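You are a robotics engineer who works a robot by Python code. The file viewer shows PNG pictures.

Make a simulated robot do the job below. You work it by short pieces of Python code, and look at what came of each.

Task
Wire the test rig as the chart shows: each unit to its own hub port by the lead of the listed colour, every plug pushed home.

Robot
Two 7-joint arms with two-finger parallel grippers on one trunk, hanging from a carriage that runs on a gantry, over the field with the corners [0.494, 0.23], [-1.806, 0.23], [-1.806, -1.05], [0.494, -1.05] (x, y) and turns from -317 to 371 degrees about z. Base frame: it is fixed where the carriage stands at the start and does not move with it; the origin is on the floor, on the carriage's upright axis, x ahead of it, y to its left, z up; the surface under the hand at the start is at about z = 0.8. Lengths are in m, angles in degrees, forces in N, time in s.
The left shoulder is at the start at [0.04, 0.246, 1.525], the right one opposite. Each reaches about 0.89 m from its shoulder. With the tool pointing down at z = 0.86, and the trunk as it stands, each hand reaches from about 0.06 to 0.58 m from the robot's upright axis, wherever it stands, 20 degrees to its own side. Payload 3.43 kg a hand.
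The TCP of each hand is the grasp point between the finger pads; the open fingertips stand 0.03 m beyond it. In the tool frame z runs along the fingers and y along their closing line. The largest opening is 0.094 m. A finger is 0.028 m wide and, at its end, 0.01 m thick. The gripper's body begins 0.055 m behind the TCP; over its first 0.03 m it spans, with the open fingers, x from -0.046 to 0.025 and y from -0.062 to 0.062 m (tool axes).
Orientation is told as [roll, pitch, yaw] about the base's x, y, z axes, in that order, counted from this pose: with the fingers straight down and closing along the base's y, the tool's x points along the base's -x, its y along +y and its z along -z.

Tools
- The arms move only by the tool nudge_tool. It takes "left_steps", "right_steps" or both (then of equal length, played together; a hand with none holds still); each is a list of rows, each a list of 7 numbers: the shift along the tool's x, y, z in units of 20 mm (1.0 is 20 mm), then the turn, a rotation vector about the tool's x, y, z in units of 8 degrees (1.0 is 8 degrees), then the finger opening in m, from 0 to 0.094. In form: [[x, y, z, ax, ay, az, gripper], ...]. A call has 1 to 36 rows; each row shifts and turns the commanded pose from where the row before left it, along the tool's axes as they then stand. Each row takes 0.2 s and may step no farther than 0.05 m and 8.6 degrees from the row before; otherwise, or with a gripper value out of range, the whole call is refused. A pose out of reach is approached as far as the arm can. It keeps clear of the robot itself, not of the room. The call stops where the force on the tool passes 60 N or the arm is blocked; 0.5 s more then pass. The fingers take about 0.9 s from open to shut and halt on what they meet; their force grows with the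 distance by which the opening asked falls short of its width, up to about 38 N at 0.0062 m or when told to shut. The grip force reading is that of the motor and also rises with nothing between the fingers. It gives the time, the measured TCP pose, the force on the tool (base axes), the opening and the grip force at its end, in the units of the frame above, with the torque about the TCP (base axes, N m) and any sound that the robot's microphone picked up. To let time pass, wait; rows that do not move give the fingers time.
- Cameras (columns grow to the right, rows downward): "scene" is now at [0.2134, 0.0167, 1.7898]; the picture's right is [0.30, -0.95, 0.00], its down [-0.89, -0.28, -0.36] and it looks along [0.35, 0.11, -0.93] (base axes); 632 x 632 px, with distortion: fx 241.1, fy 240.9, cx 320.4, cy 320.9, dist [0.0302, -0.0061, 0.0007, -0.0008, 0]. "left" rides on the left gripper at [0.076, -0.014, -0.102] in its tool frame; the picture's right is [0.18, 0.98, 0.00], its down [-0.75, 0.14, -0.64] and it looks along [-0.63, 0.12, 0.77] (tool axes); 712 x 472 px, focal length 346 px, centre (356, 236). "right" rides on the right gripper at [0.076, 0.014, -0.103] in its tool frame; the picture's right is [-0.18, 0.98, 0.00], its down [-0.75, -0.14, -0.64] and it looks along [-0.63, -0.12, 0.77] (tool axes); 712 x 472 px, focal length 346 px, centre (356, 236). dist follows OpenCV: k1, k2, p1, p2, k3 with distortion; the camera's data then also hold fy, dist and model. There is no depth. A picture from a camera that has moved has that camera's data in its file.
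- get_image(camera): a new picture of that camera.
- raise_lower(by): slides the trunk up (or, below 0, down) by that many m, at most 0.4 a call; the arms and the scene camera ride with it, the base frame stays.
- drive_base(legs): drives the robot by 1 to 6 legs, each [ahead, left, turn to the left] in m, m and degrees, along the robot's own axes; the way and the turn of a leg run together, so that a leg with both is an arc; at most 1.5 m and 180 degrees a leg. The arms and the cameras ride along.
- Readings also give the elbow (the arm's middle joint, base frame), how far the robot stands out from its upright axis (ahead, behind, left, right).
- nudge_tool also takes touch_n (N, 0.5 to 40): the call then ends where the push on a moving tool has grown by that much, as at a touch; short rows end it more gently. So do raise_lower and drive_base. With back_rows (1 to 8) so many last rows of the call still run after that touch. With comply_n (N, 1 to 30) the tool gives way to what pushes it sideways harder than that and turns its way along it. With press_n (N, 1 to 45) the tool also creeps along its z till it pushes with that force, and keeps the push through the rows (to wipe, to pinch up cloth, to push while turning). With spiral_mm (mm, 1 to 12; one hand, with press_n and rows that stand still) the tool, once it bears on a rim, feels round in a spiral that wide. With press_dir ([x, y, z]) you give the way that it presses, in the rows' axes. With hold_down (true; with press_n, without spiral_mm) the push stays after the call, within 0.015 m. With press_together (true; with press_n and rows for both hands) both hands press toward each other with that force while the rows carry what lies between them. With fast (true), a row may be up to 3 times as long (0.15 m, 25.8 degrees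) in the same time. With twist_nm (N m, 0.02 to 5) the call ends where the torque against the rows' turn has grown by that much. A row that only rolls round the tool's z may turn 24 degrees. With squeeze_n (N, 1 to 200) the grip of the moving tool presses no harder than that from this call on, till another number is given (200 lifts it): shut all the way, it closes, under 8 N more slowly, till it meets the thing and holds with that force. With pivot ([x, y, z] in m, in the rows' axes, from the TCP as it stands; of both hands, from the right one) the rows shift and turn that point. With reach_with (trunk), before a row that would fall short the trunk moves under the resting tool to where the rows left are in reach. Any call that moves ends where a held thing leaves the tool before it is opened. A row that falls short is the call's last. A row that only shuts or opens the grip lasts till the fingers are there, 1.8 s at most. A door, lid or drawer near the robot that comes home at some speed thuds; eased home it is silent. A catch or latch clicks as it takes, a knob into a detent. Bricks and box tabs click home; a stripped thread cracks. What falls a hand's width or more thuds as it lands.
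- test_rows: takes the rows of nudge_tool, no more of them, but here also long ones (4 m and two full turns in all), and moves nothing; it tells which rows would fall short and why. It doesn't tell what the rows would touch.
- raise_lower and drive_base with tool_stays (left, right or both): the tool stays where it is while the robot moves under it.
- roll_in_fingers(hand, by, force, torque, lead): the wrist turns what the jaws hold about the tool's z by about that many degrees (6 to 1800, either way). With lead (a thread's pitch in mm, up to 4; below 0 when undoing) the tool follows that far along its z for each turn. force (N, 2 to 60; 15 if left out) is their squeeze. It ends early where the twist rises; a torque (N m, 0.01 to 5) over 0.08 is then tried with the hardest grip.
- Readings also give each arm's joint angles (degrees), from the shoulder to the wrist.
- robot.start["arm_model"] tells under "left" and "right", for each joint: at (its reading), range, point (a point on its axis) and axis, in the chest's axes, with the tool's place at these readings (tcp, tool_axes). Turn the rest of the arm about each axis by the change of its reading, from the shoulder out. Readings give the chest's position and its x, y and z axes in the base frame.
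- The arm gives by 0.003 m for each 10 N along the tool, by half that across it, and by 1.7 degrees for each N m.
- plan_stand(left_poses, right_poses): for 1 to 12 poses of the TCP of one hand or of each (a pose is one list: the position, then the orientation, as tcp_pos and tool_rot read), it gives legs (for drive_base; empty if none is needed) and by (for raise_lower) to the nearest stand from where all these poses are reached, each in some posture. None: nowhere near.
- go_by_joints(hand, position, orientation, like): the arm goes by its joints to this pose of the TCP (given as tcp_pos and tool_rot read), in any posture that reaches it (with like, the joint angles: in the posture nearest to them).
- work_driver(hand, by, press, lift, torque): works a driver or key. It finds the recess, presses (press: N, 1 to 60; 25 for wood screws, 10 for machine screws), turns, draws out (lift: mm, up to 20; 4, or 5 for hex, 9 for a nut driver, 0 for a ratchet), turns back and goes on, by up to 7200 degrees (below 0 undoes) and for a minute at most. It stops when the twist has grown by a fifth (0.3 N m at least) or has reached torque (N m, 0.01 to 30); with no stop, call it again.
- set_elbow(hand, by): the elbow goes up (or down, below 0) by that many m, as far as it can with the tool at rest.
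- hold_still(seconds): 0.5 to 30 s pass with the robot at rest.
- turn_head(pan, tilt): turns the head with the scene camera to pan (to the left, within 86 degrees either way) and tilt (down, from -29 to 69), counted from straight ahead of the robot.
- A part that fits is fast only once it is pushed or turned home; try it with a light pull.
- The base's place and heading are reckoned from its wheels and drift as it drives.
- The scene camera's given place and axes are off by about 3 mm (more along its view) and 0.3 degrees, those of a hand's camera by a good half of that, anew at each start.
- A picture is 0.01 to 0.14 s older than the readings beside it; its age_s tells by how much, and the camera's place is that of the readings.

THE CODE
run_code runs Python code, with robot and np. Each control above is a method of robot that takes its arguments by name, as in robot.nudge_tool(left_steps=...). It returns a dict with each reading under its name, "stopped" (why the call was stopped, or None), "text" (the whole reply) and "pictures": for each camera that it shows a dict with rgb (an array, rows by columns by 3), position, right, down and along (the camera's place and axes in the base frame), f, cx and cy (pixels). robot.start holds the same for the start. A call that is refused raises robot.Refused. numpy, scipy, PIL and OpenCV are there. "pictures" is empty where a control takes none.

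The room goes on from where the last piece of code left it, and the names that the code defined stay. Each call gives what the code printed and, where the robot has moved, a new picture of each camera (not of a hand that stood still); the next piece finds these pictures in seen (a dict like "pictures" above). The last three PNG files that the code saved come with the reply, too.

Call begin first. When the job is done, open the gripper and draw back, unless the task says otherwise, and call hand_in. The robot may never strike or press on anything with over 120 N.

Request:
begin()

```text
The code runs in /workdir/runs/start0.
time_s: 0.0
left_tcp_pos: [0.4447, 0.35, 1.031]
left_tool_rot: [0.0, 0.0, 0.0]
left_wrist_force: [-0.7, -0.3, 0.1]
left_moment: [-0.02, -0.01, -0.04]
left_finger_gap: 0.0941
left_finger_force: 0.1
left_joint angles: [4.3, 0.6, 15.4, 95.7, -3.4, -100.0, -12.1]
left_elbow: [0.0942, 0.2581, 1.1889]
right_tcp_pos: [0.552, -0.1329, 1.1554]
right_tool_rot: [0.0, 0.0, -0.1]
right_wrist_force: [-0.2, 0.8, -0.1]
right_moment: [0.0, 0.02, 0.03]
right_finger_gap: 0.094
right_finger_force: 0.1
right_joint angles: [80.3, 21.0, -92.4, 72.1, -81.6, -6.8, 140.7]
right_elbow: [0.361, -0.3427, 1.4697]
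trunk travel left (down, up): [-0.678, 0.103]
robot x, y, heading: [0.0017, -0.0033, 0.2]
stands out: [0.619, 0.094, 0.412, 0.411]
chest position: [0.0002, -0.0009, 1.5248]
chest axes: [[1.0, 0.0, 0.0], [0.0, 1.0, 0.0], [0.0, 0.0, 1.0]]
head pan, tilt: [17.3, 68.8]
at 0 s; pictures: scene, right, left
```

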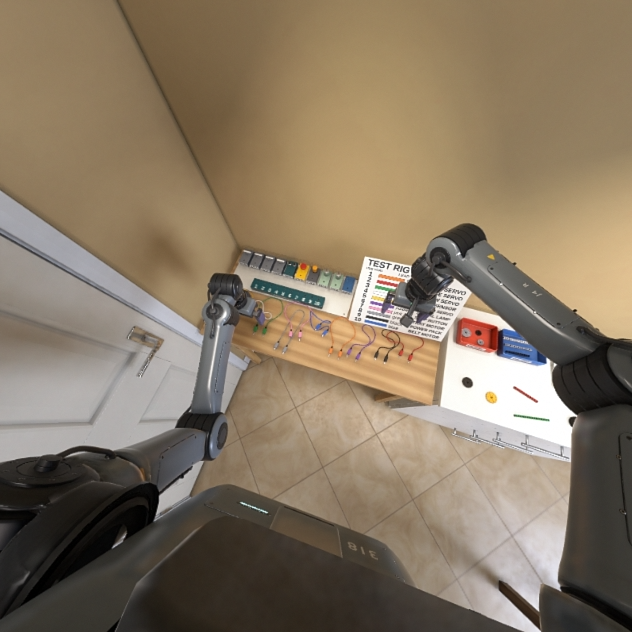

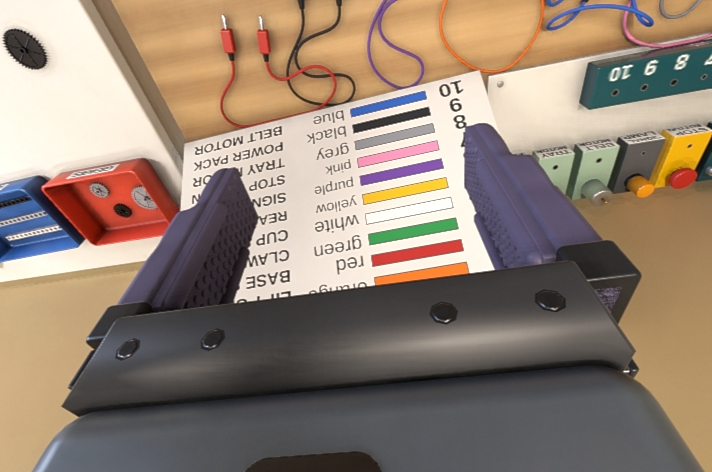

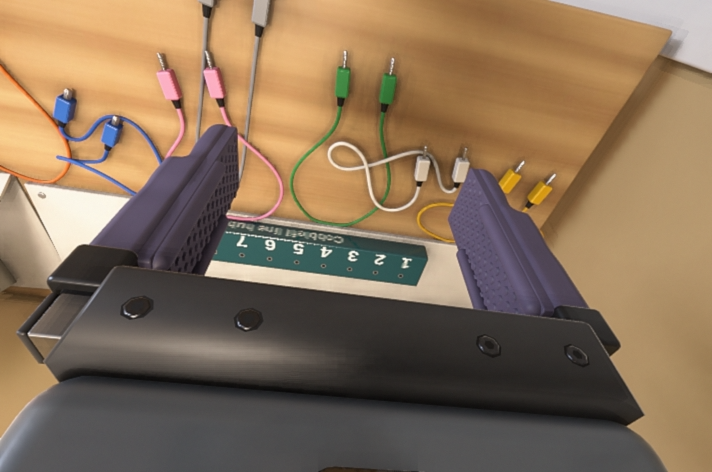

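```python
import numpy as np, cv2, os
from PIL import Image
print(robot.start.keys())
for k,v in robot.start['pictures'].items():
    print(k, {a:(b if a!='rgb' else b.shape) for a,b in v.items()})
print(robot.start['arm_model'])
im=robot.start['pictures']['scene']['rgb']
Image.fromarray(im[220:420,180:500]).resize((1280,800),Image.LANCZOS).save('a.png')
print(os.getcwd())
```

```text
dict_keys(['stopped', 'text', 'time_s', 'left_tcp_pos', 'left_tool_rot', 'left_wrist_force', 'left_moment', 'left_finger_gap', 'left_finger_force', 'left_joint angles', 'left_elbow', 'right_tcp_pos', 'right_tool_rot', 'right_wrist_force', 'right_moment', 'right_finger_gap', 'right_finger_force', 'right_joint angles', 'right_elbow', 'trunk travel left (down, up)', 'robot x, y, heading', 'stands out', 'chest position', 'chest axes', 'head pan, tilt', 'pictures', 'arm_model'])
scene {'position': array([0.2134, 0.0167, 1.7898]), 'right': array([ 0.2982, -0.9545,  0.    ]), 'down': array([-0.8896, -0.2779, -0.3624]), 'along': array([ 0.3459,  0.108 , -0.932 ]), 'f': 241.1, 'cx': 320.4, 'cy': 320.9, 'fy': 240.9, 'dist': array([ 0.0302, -0.0061,  0.0007, -0.0008,  0.    ]), 'model': 'radial', 'age_s': 0.036, 'rgb': (632, 632, 3)}
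right {'position': array([ 0.4773, -0.1169,  1.2568]), 'right': array([ 1.842e-01,  9.829e-01, -2.000e-04]), 'down': array([ 0.754 , -0.1412,  0.6416]), 'along': array([ 0.6306, -0.1182, -0.7671]), 'f': 346.5, 'cx': 356.0, 'cy': 236.0, 'age_s': 0.037, 'rgb': (472, 712, 3)}
left {'position': array([0.3679, 0.3362, 1.1325]), 'right': array([-0.1848,  0.9828,  0.    ]), 'down': array([0.7537, 0.1418, 0.6417]), 'along': array([ 0.6307,  0.1186, -0.767 ]), 'f': 346.5, 'cx': 356.0, 'cy': 236.0, 'age_s': 0.034, 'rgb': (472, 712, 3)}
{'left': {'at': [4.32, 0.59, 15.43, 95.65, -3.35, -99.99, -12.13], 'range': [[-66.0, 170.0], [-23.0, 147.0], [-147.0, 147.0], [2.0, 144.0], [-84.0, 84.0], [-115.0, 115.0], [-172.0, 172.0]], 'point': [[0.04, 0.1732, 0.0], [0.04, 0.2462, 0.0], [0.0477, 0.2472, -0.1013], [0.0956, 0.258, -0.3354], [0.3694, 0.3338, -0.3172], [0.4447, 0.35, -0.3037], [0.4447, 0.35, -0.3587]], 'axis': [[0.0, -1.0, 0.0], [0.9972, 0.0, 0.0753], [-0.0753, -0.0104, 0.9971], [0.266, -0.9639, 0.0101], [-0.1696, -0.0365, 0.9848], [0.2101, -0.9777, -0.0001], [0.0, -0.0001, 1.0]], 'slides': [False, False, False, False, False, False, False], 'tcp': [0.4447, 0.35, -0.4937], 'tool_axes': [[-1.0, 0.0001, 0.0], [0.0001, 1.0, 0.0001], [0.0, 0.0001, -1.0]]}, 'right': {'at': [80.26, 21.05, -92.37, 72.07, -81.61, -6.79, 140.72], 'range': [[-66.0, 170.0], [-23.0, 147.0], [-147.0, 147.0], [2.0, 144.0], [-84.0, 84.0], [-115.0, 115.0], [-172.0, 172.0]], 'point': [[0.04, -0.1732, 0.0], [0.04, -0.2462, 0.0], [0.1335, -0.2827, -0.016], [0.3625, -0.3387, -0.0566], [0.56, -0.1385, -0.1014], [0.5528, -0.1327, -0.179], [0.5528, -0.1327, -0.234]], 'axis': [[0.0, -1.0, 0.0], [-0.1691, 0.0, -0.9856], [0.9198, -0.3591, -0.1578], [0.1836, 0.0386, 0.9822], [0.7684, -0.6288, -0.1189], [0.6333, 0.7739, -0.0003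], [-0.0007, 0.0002, -1.0]], 'slides': [False, False, False, False, False, False, False], 'tcp': [0.5527, -0.1326, -0.369], 'tool_axes': [[-1.0, 0.0001, 0.0007], [0.0001, 1.0, 0.0002], [-0.0007, 0.0002, -1.0]]}}
/workdir/runs/start0
at 0 s; pictures: a.png
```

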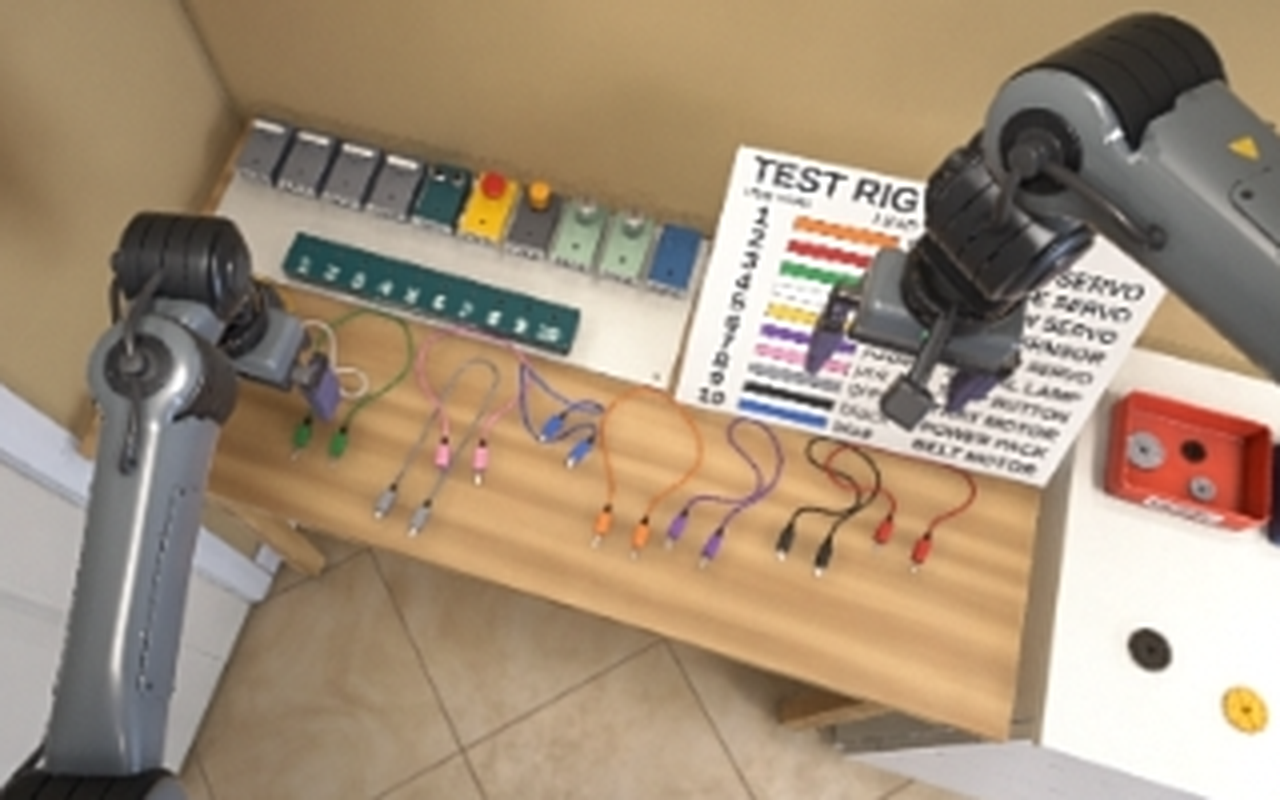

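```python
from scipy.spatial.transform import Rotation as Rot
import time, pickle
R0=np.diag([-1.,1,-1])
def rpy2R(rpy): return Rot.from_euler('xyz',rpy,degrees=True).as_matrix()@R0
def R2rpy(R): return Rot.from_matrix(R@R0.T).as_euler('xyz',degrees=True)
S={'last':robot.start}
def upd(r):
    S['last']=r
    if r.get('stopped'): print('STOPPED:',r['stopped'])
    return r
def pose(h,r=None):
    r=r or S['last']
    return np.array(r[h+'_tcp_pos'],float), rpy2R(r[h+'_tool_rot'])
def ray(pic,u,v):
    if 'dist' in pic:
        K=np.array([[pic['f'],0,pic['cx']],[0,pic.get('fy',pic['f']),pic['cy']],[0,0,1]])
        x,y=cv2.undistortPoints(np.array([[[u,v]]],float),K,np.array(pic['dist']))[0,0]
    else:
        x=(u-pic['cx'])/pic['f']; y=(v-pic['cy'])/pic['f']
    d=x*np.array(pic['right'])+y*np.array(pic['down'])+np.array(pic['along'])
    return np.array(pic['position']), d/np.linalg.norm(d)
def onz(pic,u,v,z):
    o,d=ray(pic,u,v); return o+d*(z-o[2])/d[2]
def proj(pic,P):
    P=np.atleast_2d(P)-np.array(pic['position'])
    c=np.stack([P@pic['right'],P@pic['down'],P@pic['along']],1)
    if 'dist' in pic:
        K=np.array([[pic['f'],0,pic['cx']],[0,pic.get('fy',pic['f']),pic['cy']],[0,0,1]])
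        return cv2.projectPoints(c,np.zeros(3),np.zeros(3),K,np.array(pic['dist']))[0][:,0]
    return np.stack([pic['cx']+pic['f']*c[:,0]/c[:,2],pic['cy']+pic['f']*c[:,1]/c[:,2]],1)
def tri(obs):
    A=np.zeros((3,3));b=np.zeros(3)
    for pic,u,v in obs:
        o,d=ray(pic,u,v);M=np.eye(3)-np.outer(d,d);A+=M;b+=M@o
    P=np.linalg.solve(A,b)
    return P,[np.round(proj(p,P)[0]-[u,v],1) for p,u,v in obs]
def ortho(pic,x0,x1,y0,y1,z,res=0.001,grid=0.05):
    # top view: up = +x, left = +y
    xs=np.arange(x1,x0,-res); ys=np.arange(y1,y0,-res)
    X,Y=np.meshgrid(xs,ys,indexing='ij')
    uv=proj(pic,np.stack([X.ravel(),Y.ravel(),np.full(X.size,z)],1)).reshape(*X.shape,2).astype(np.float32)
    o=cv2.remap(pic['rgb'],uv[...,0],uv[...,1],cv2.INTER_CUBIC)
    if grid:
        for x in np.arange(np.ceil(x0/grid)*grid,x1,grid):
            i=int(round((x1-x)/res)); cv2.line(o,(0,i),(8,i),(255,0,0),1); cv2.putText(o,'%.2f'%x,(10,i+4),0,0.4,(255,0,0),1)
        for y in np.arange(np.ceil(y0/grid)*grid,y1,grid):
            j=int(round((y1-y)/res)); cv2.line(o,(j,0),(j,8),(255,0,0),1); cv2.putText(o,'%.2f'%y,(j-14,20),0,0.4,(255,0,0),1)
    return o
def save(a,n): Image.fromarray(a).save(n)
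def rows_to(p0,Ra,p1,Rb,g,step=0.03,astep=8.0,n=None):
    rv=Rot.from_matrix(Ra.T@Rb).as_rotvec()
    if n is None: n=int(max(1,np.ceil(np.linalg.norm(p1-p0)/step),np.ceil(np.degrees(np.linalg.norm(rv))/astep)))
    rows=[];R=Ra.copy();dR=Rot.from_rotvec(rv/n).as_matrix()
    for i in range(n):
        rows.append([float(x) for x in (R.T@((p1-p0)/n))/0.02]+[float(x) for x in np.degrees(rv/n)/8]+[float(g)])
        R=R@dR
    return rows
G={'left':0.094,'right':0.094}
def brief(h,r=None):
    r=r or S['last']
    print(h,'t',r['time_s'],'pos',r[h+'_tcp_pos'],'rot',r[h+'_tool_rot'],'F',r[h+'_wrist_force'],'gap',r[h+'_finger_gap'],'gf',r[h+'_finger_force'],'J',r[h+'_joint angles'])
def move(h,p=None,rpy=None,g=None,R=None,step=0.03,astep=8.0,quiet=False,**kw):
    p0,Ra=pose(h)
    p1=p0 if p is None else np.array(p,float)
    Rb=R if R is not None else (Ra if rpy is None else rpy2R(rpy))
    if g is not None: G[h]=g
    rows=rows_to(p0,Ra,p1,Rb,G[h],step,astep)
    for i in range(0,len(rows),36):
        r=upd(robot.nudge_tool(**{h+'_steps':rows[i:i+36]},**kw))
        if r['stopped']: break
    if not quiet: brief(h)
    return r
def test(h,p=None,rpy=None,R=None):
    p0,Ra=pose(h)
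    p1=p0 if p is None else np.array(p,float)
    Rb=R if R is not None else (Ra if rpy is None else rpy2R(rpy))
    rows=rows_to(p0,Ra,p1,Rb,G[h],0.04,8)
    r=robot.test_rows(**{h+'_steps':rows})
    return r['text']
sc=robot.start['pictures']['scene']
save(ortho(sc,0.3,0.9,-0.5,0.65,0.8),'o.png')
print([m for m in dir(robot) if not m.startswith('_')])
print(test('right',[0.45,-0.13,1.2],[0,0,0]))
```

```text
['Refused', 'start']
every row is in reach
at 0 s; pictures: scene, o.png
```

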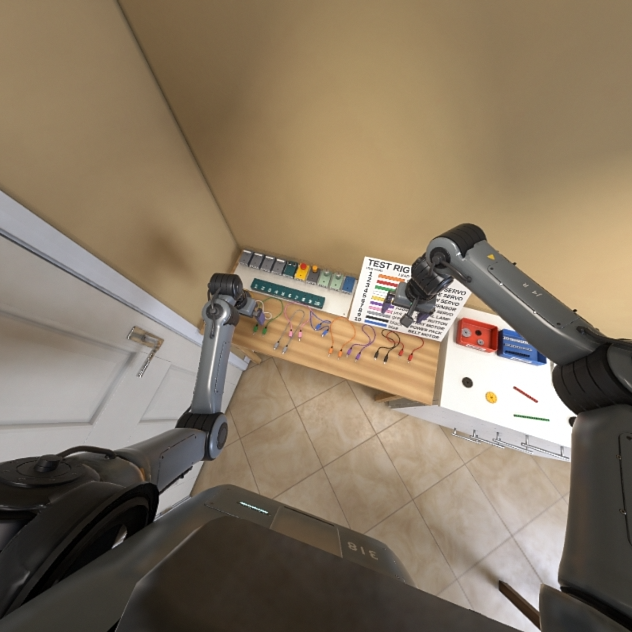

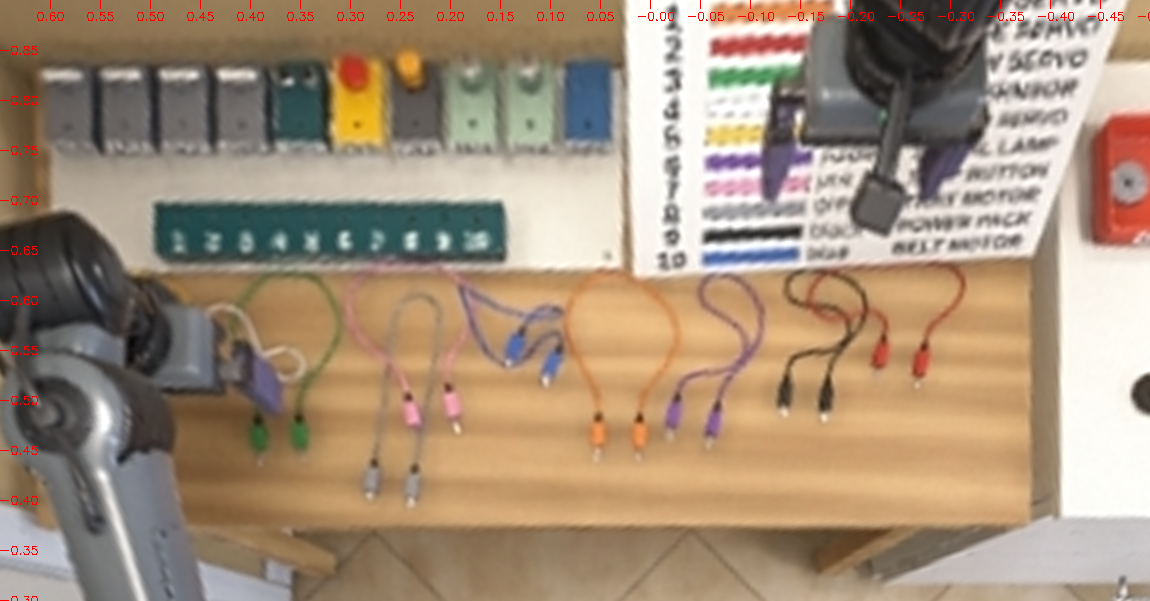

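```python
print(test('right',[0.44,-0.16,1.16],[0,-25,0]))
r=move('right',[0.44,-0.16,1.16],[0,-25,0])
print(r['text'])
print(r['pictures'].keys())
p=robot.get_image(camera='right')
print(p.keys(), p['pictures'].keys())
save(cv2.resize(p['pictures']['right']['rgb'][::-1,::-1],None,fx=2,fy=2,interpolation=cv2.INTER_CUBIC),'a.png')
```

```text
every row is in reach
right t 1.4 pos [0.4408, -0.1581, 1.1614] rot [-0.1, -25.1, 0.2] F [0.0, 0.5, 0.4] gap 0.094 gf 0.0 J [81.4, 39.8, -102.8, 120.5, -71.7, -39.5, 166.9]
time_s: 1.4
left_tcp_pos: [0.4446, 0.3499, 1.0309]
left_tool_rot: [0.0, 0.0, 0.0]
left_wrist_force: [-0.2, -0.4, -0.3]
left_moment: [0.0, 0.03, 0.0]
left_finger_gap: 0.0941
left_finger_force: 0.1
left_joint angles: [4.3, 0.5, 15.5, 95.6, -3.7, -100.0, -11.9]
left_elbow: [0.0942, 0.2581, 1.1889]
right_tcp_pos: [0.4408, -0.1581, 1.1614]
right_tool_rot: [-0.1, -25.1, 0.2]
right_wrist_force: [0.0, 0.5, 0.4]
right_moment: [0.0, 0.01, -0.01]
right_finger_gap: 0.094
right_finger_force: 0.0
right_joint angles: [81.4, 39.8, -102.8, 120.5, -71.7, -39.5, 166.9]
right_elbow: [0.314, -0.4399, 1.4776]
right joints allow a turn about the tool's z of: [10.0, -350.0]
trunk travel left (down, up): [-0.678, 0.103]
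robot x, y, heading: [0.0017, -0.0033, 0.2]
stands out: [0.491, 0.094, 0.412, 0.511]
chest position: [0.0001, -0.0009, 1.5249]
chest axes: [[1.0, 0.0, -0.0001], [0.0, 1.0, 0.0], [0.0001, 0.0, 1.0]]
head pan, tilt: [17.3, 68.8]
dict_keys([])
dict_keys(['stopped', 'text', 'taken', 'pictures']) dict_keys(['right'])
at 1 s; pictures: scene, right, a.png
```

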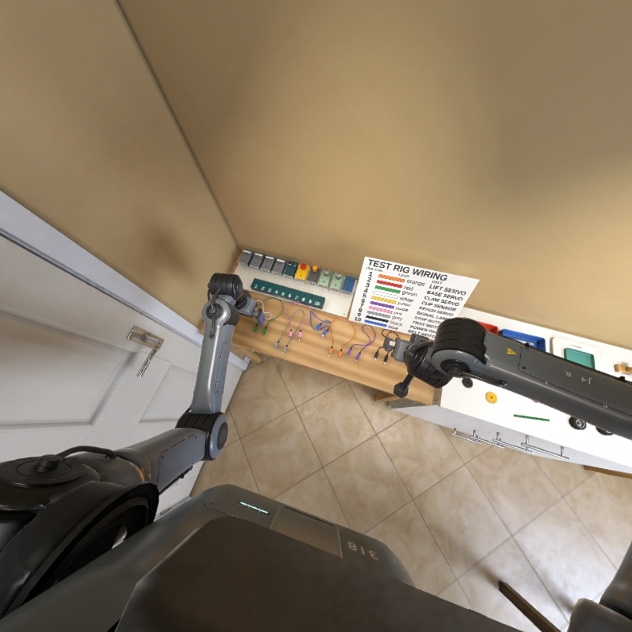

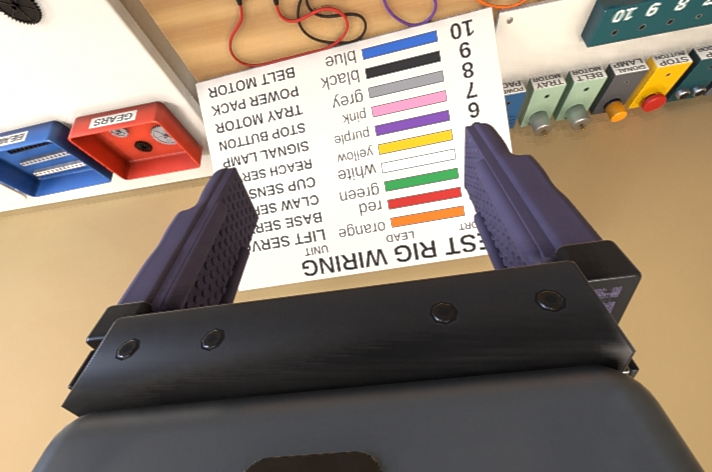

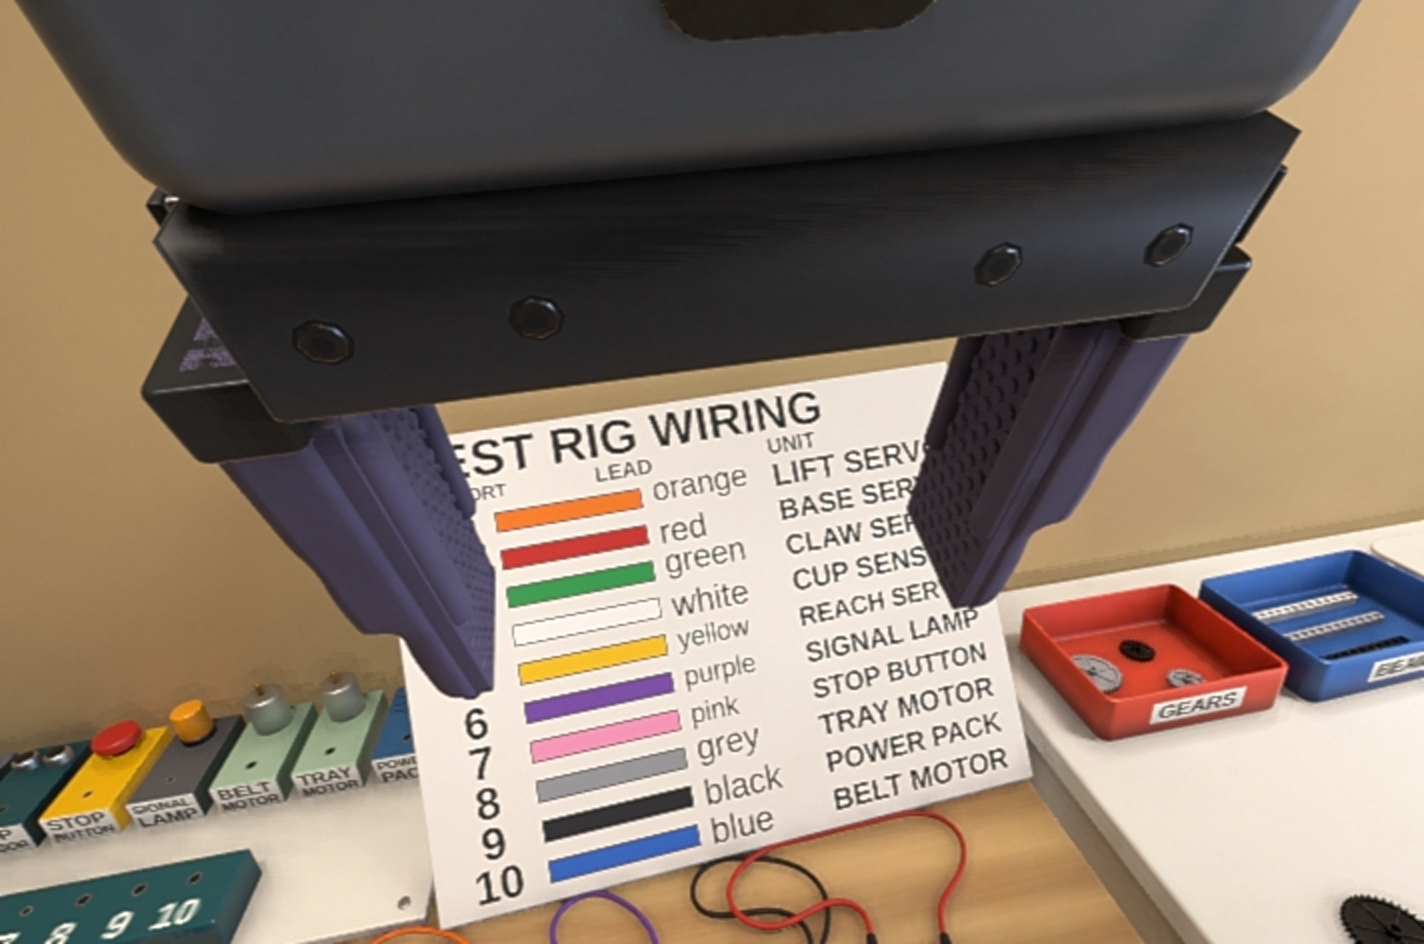

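```python
PICS={}
def snap(h,name=None,show=True,k=2,fn=None):
    p=robot.get_image(camera=h)['pictures'][h]
    p['tcp']=pose(h) if h!='scene' else None
    if name: PICS[name]=p
    if show:
        im=p['rgb'] if h=='scene' else p['rgb'][::-1,::-1]
        save(cv2.resize(im,None,fx=k,fy=k,interpolation=cv2.INTER_CUBIC),fn or (name or 'a')+'.png')
    return p
print(test('left',[0.60,0.40,1.0],[0,-15,0]))
r=move('left',[0.60,0.40,1.0],[0,-15,0])
snap('left','s1');
```

```text
every row is in reach
left t 3.1 pos [0.6013, 0.402, 1.0004] rot [-0.2, -14.9, 0.0] F [-0.3, 0.7, -0.9] gap 0.0941 gf 0.1 J [25.8, 5.4, 19.9, 60.9, -5.2, -73.0, -15.6]
at 3 s; pictures: scene, left, s1.png
```

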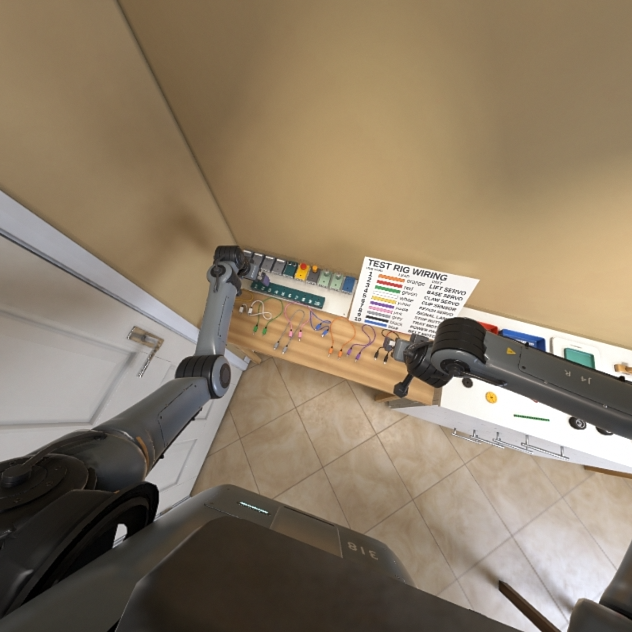

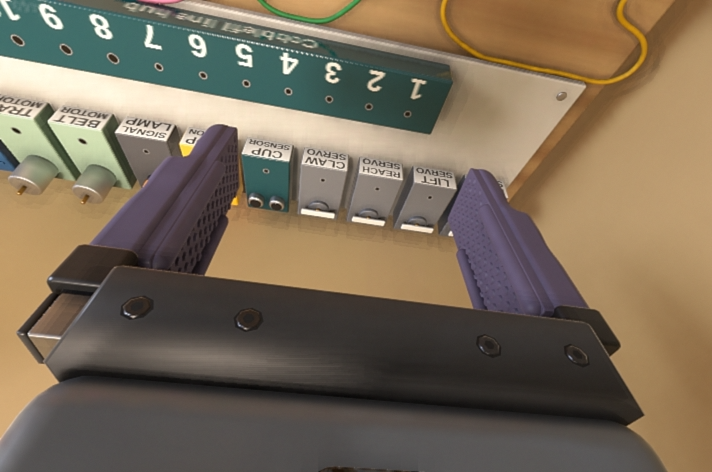

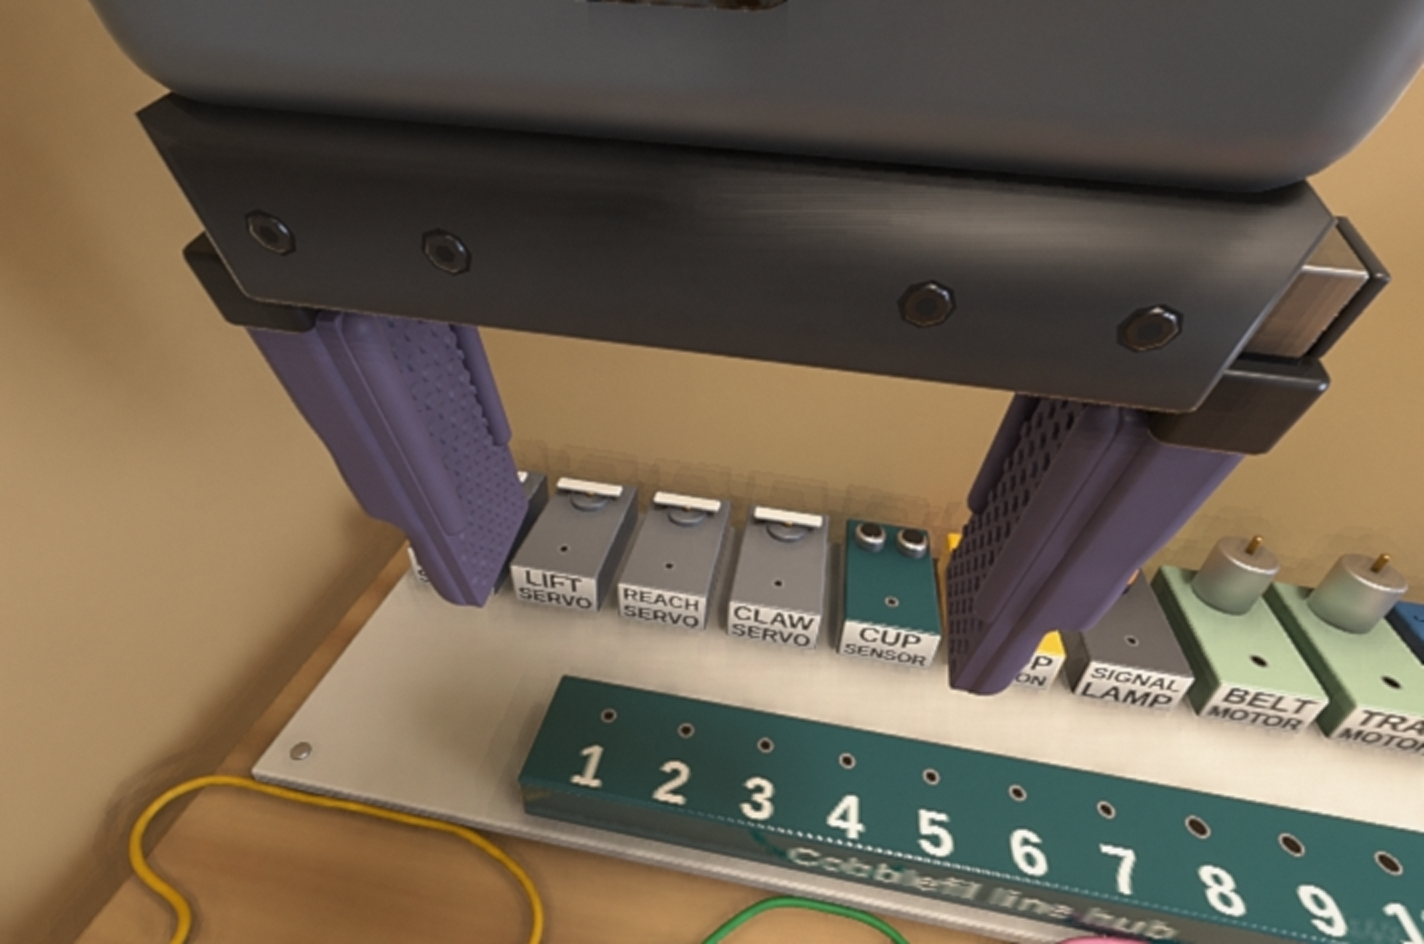

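```python
r=move('left',[0.60,0.45,0.98],[0,-10,20]); snap('left','s2')
r=move('left',[0.60,0.25,0.98],[0,-10,-10]); snap('left','s3')
sc=snap('scene','sc1',show=False)
save(cv2.resize(sc['rgb'][200:500,120:360],None,fx=4,fy=4,interpolation=cv2.INTER_CUBIC),'a.png')
```

```text
left t 4.3 pos [0.5988, 0.4495, 0.9832] rot [0.4, -10.4, 20.2] F [0.0, 0.5, -0.2] gap 0.0941 gf 0.1 J [31.5, 9.3, 17.9, 48.4, 6.0, -70.6, -5.8]
left t 6.2 pos [0.6019, 0.2469, 0.9789] rot [-0.2, -9.9, -9.9] F [0.4, 0.9, 0.7] gap 0.0941 gf 0.0 J [25.3, -1.0, 2.9, 59.3, -0.3, -74.9, -12.0]
at 6 s; pictures: scene, left, s2.png, s3.png, a.png
```

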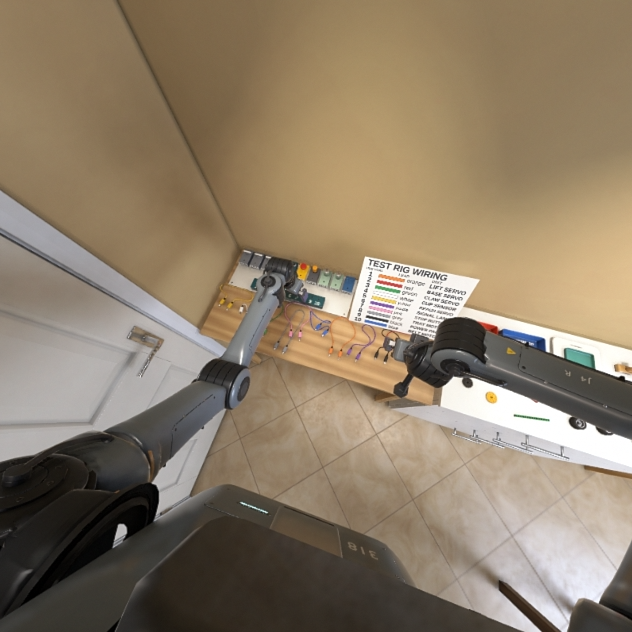

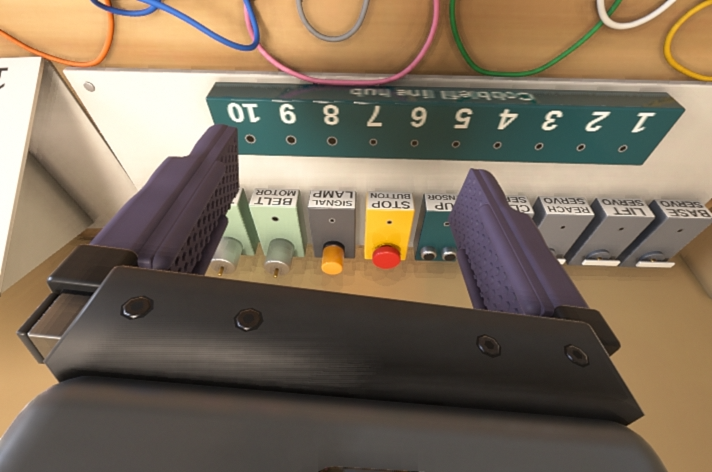

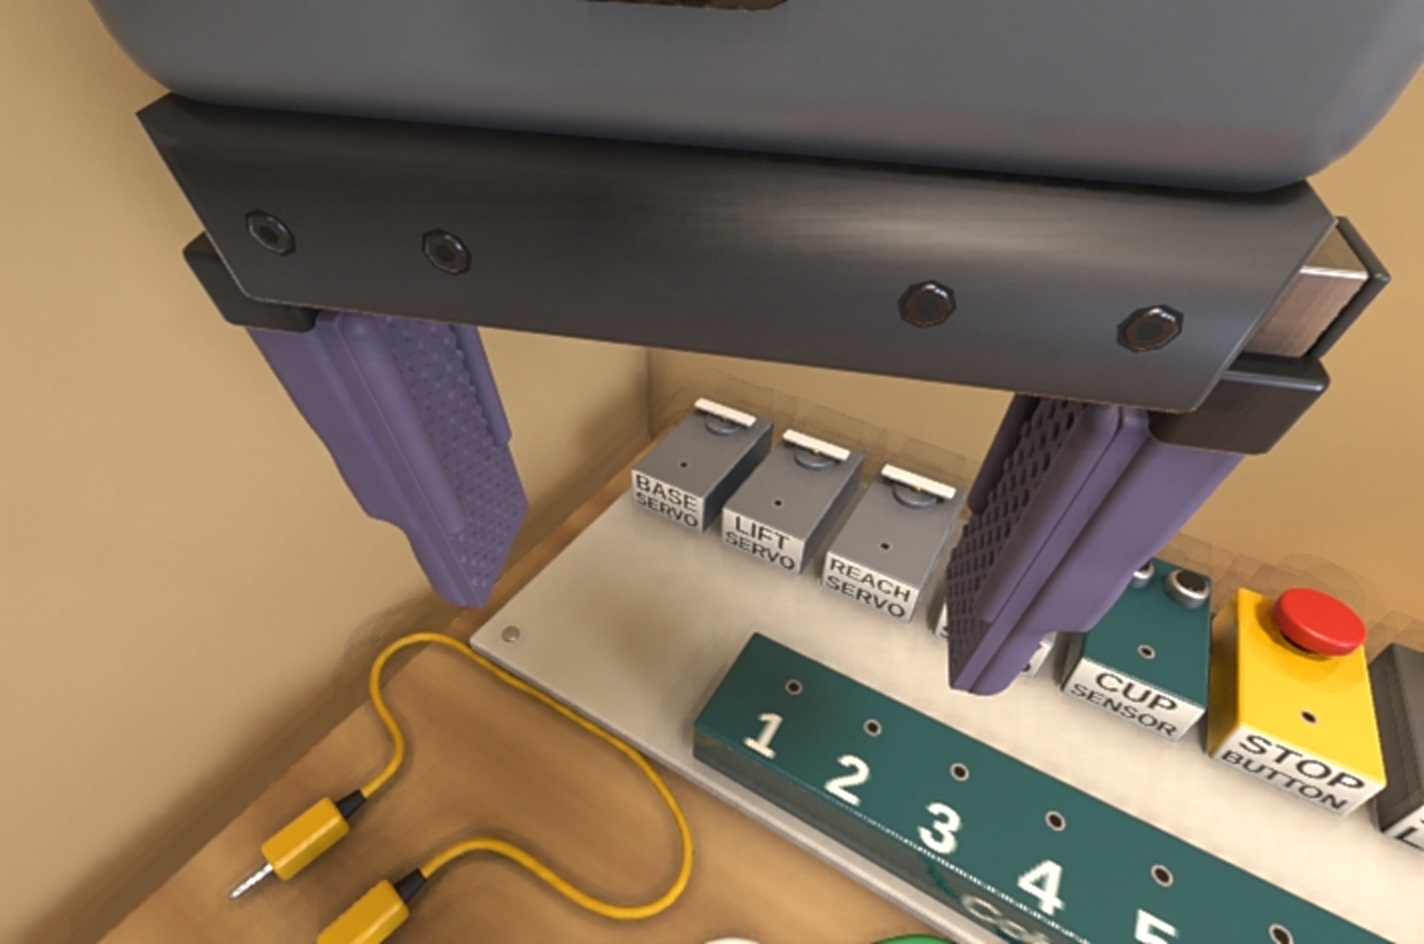

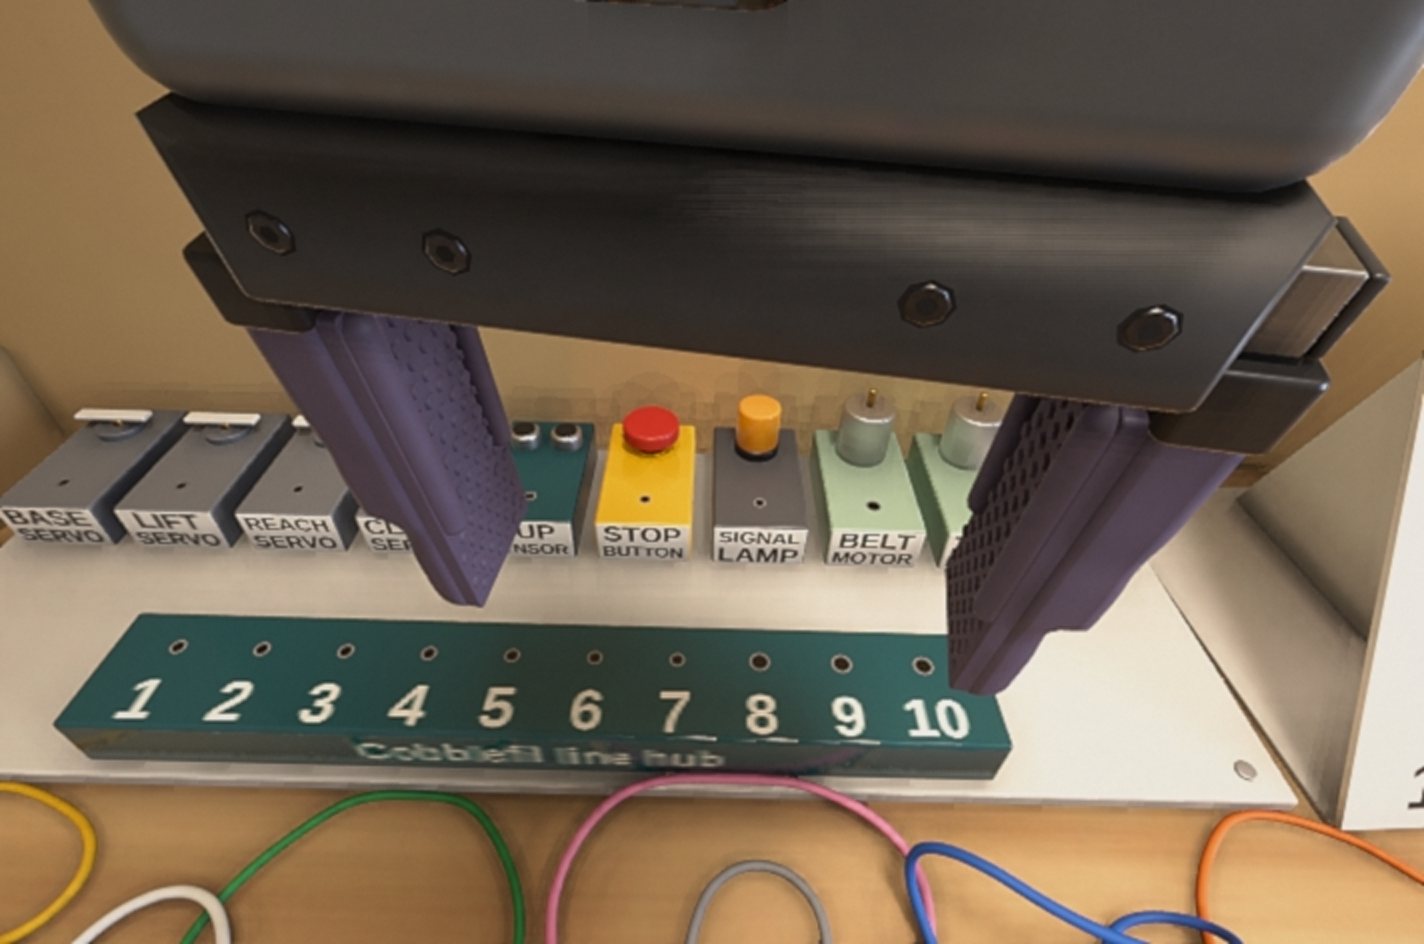

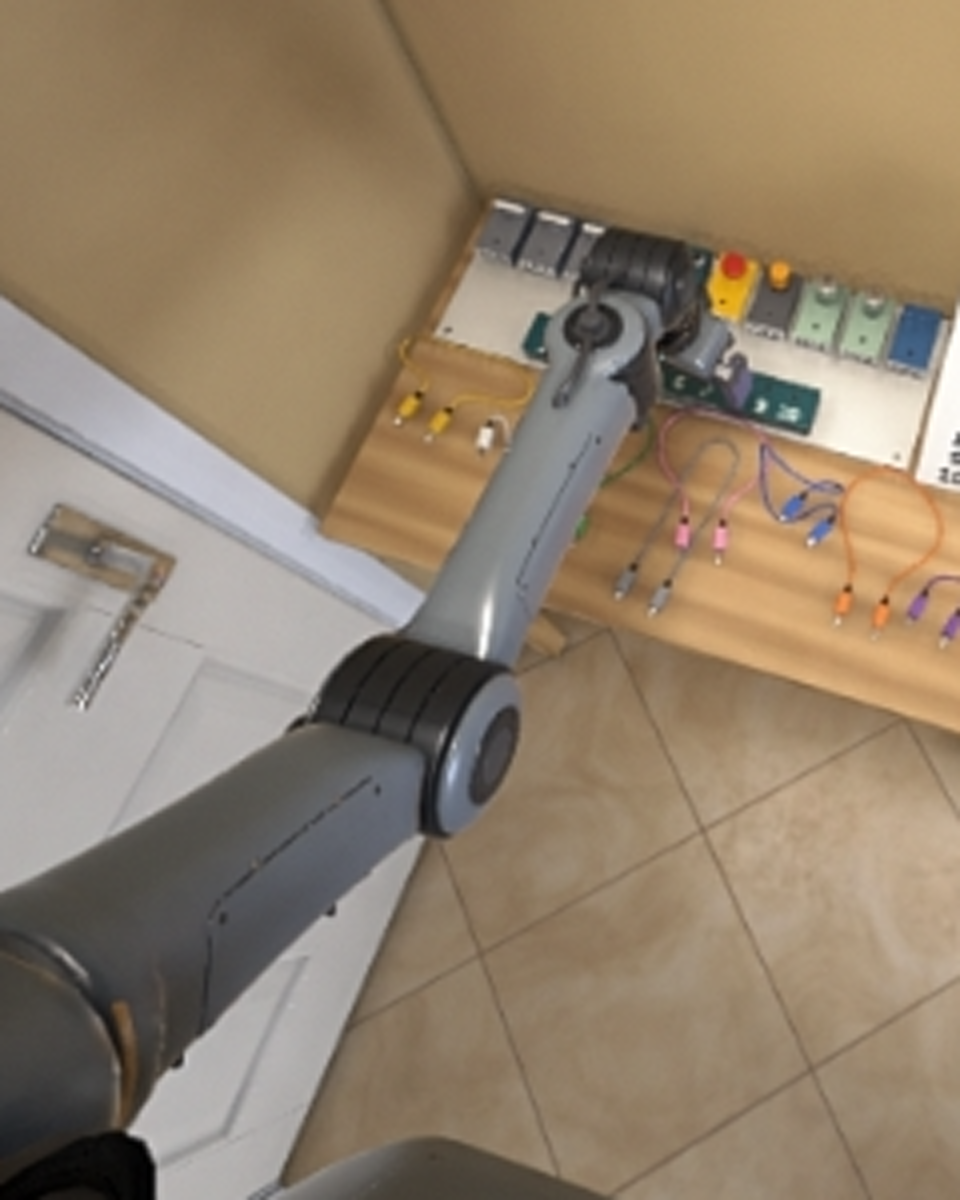

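```python
def D(name,U,V,k=2):
    return (PICS[name],712-U/k,472-V/k)
pts={
'h1':[('s1',609,716),('s2',794,687),('s3',178,647)],
'h2':[('s1',686,730),('s2',872,727),('s3',262,649)],
'h5':[('s1',931,776),('s2',1162,874),('s3',512,655)],
'h10':[('s1',1388,862),('s3',923,665)],
'base':[('s2',684,465),('s3',63,482)],
'lift':[('s1',564,549),('s2',778,503),('s3',181,486)],
'cup':[('s1',892,602),('s2',1146,652),('s3',530,496)],
'belt':[('s1',1259,661),('s3',873,506)],
'motortop':[('s1',1256,540),('s3',873,392)],
'screw':[('s1',301,751),('s2',511,634)],
'stoptop':[('s2',1320,617),('s3',651,424)],
'hubFL':[('s1',519,776),('s2',695,716),('s3',55,723)],
}
for k,v in pts.items():
    P,e=tri([D(*o) for o in v]); print(k,np.round(P,4),e)
sc=PICS['sc1']
for U,V in [(420,845),(350,1020),(285,1180)]:
    print('floor',onz(sc,120+U/4,200+V/4,0))
for U,V in [(380,0),(480,200)]:
    o,d=ray(sc,120+U/4,200+V/4); print('corner',[np.round(o+d*(y-o[1])/d[1],3) for y in (0.62,0.65)])
for U,V in [(650,360),(650,430)]:
    o,d=ray(*D('s2',U,V)); print('corner2',[np.round(o+d*(y-o[1])/d[1],3) for y in (0.62,0.65)])
print(onz(sc,120+322/4,200+535/4,0.8))
```

```text
h1 [0.6655 0.4482 0.8356] [array([0.2, 0.6]), array([ 0.4, -1.4]), array([-0.3,  0.9])]
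h2 [0.6658 0.4166 0.8352] [array([0.4, 0.4]), array([ 0.2, -1.3]), array([-0.3,  0.9])]
h5 [0.6658 0.3207 0.8357] [array([0.4, 0.4]), array([ 0.1, -1.6]), array([-0.2,  0.9])]
h10 [0.6652 0.1615 0.8364] [array([-0. , -0.3]), array([-0. ,  0.3])]
base [0.7548 0.5544 0.8372] [array([ 0.3, -0.7]), array([-0.1,  0.8])]
lift [0.7558 0.4999 0.8359] [array([-0. ,  0.3]), array([ 0.4, -0.9]), array([-0.1,  0.7])]
cup [0.7561 0.3326 0.8358] [array([0.3, 0.3]), array([ 0. , -0.9]), array([-0.1,  0.6])]
belt [0.7551 0.1658 0.8365] [array([ 0.1, -0.3]), array([-0. ,  0.3])]
motortop [0.8001 0.1648 0.8725] [array([0., 0.]), array([-0., -0.])]
screw [0.6612 0.6024 0.7669] [array([-0.6,  0.3]), array([ 0.5, -0. ])]
stoptop [0.7997 0.2769 0.8491] [array([ 0.3, -0.5]), array([-0.1,  0.5])]
hubFL [0.6357 0.4744 0.8327] [array([0.5, 1.1]), array([ 0.8, -2.9]), array([-1. ,  2.1])]
floor [0.04343413 0.65293732 0.        ]
floor [-0.22818546  0.64357068  0.        ]
floor [-0.4482295   0.63715745  0.        ]
corner [array([0.817, 0.62 , 1.101]), array([0.847, 0.65 , 1.066])]
corner [array([0.818, 0.62 , 0.805]), array([0.849, 0.65 , 0.756])]
corner2 [array([0.82 , 0.62 , 0.848]), array([0.862, 0.65 , 0.817])]
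corner2 [array([0.817, 0.62 , 0.796]), array([0.859, 0.65 , 0.758])]
[0.37151064 0.60427395 0.8       ]
at 6 s; pictures: none, as the robot has not moved
```

```python
r=move('left',[0.45,0.36,0.875],[0,0,0]); snap('left','p1')
r=move('left',[0.42,0.25,0.875],[0,0,0]); snap('left','p2')
```

```text
left t 8.2 pos [0.4501, 0.3643, 0.8746] rot [-0.3, -0.3, -0.5] F [-0.2, 0.3, 0.1] gap 0.0941 gf 0.1 J [9.3, 3.3, 15.8, 63.5, -3.2, -73.1, -13.6]
left t 9.4 pos [0.4179, 0.2486, 0.873] rot [0.4, 0.1, 0.0] F [-0.9, 0.2, 0.1] gap 0.0941 gf 0.1 J [1.0, -1.2, 0.3, 74.1, 5.9, -75.2, -5.9]
at 9 s; pictures: scene, left, p1.png, p2.png
```

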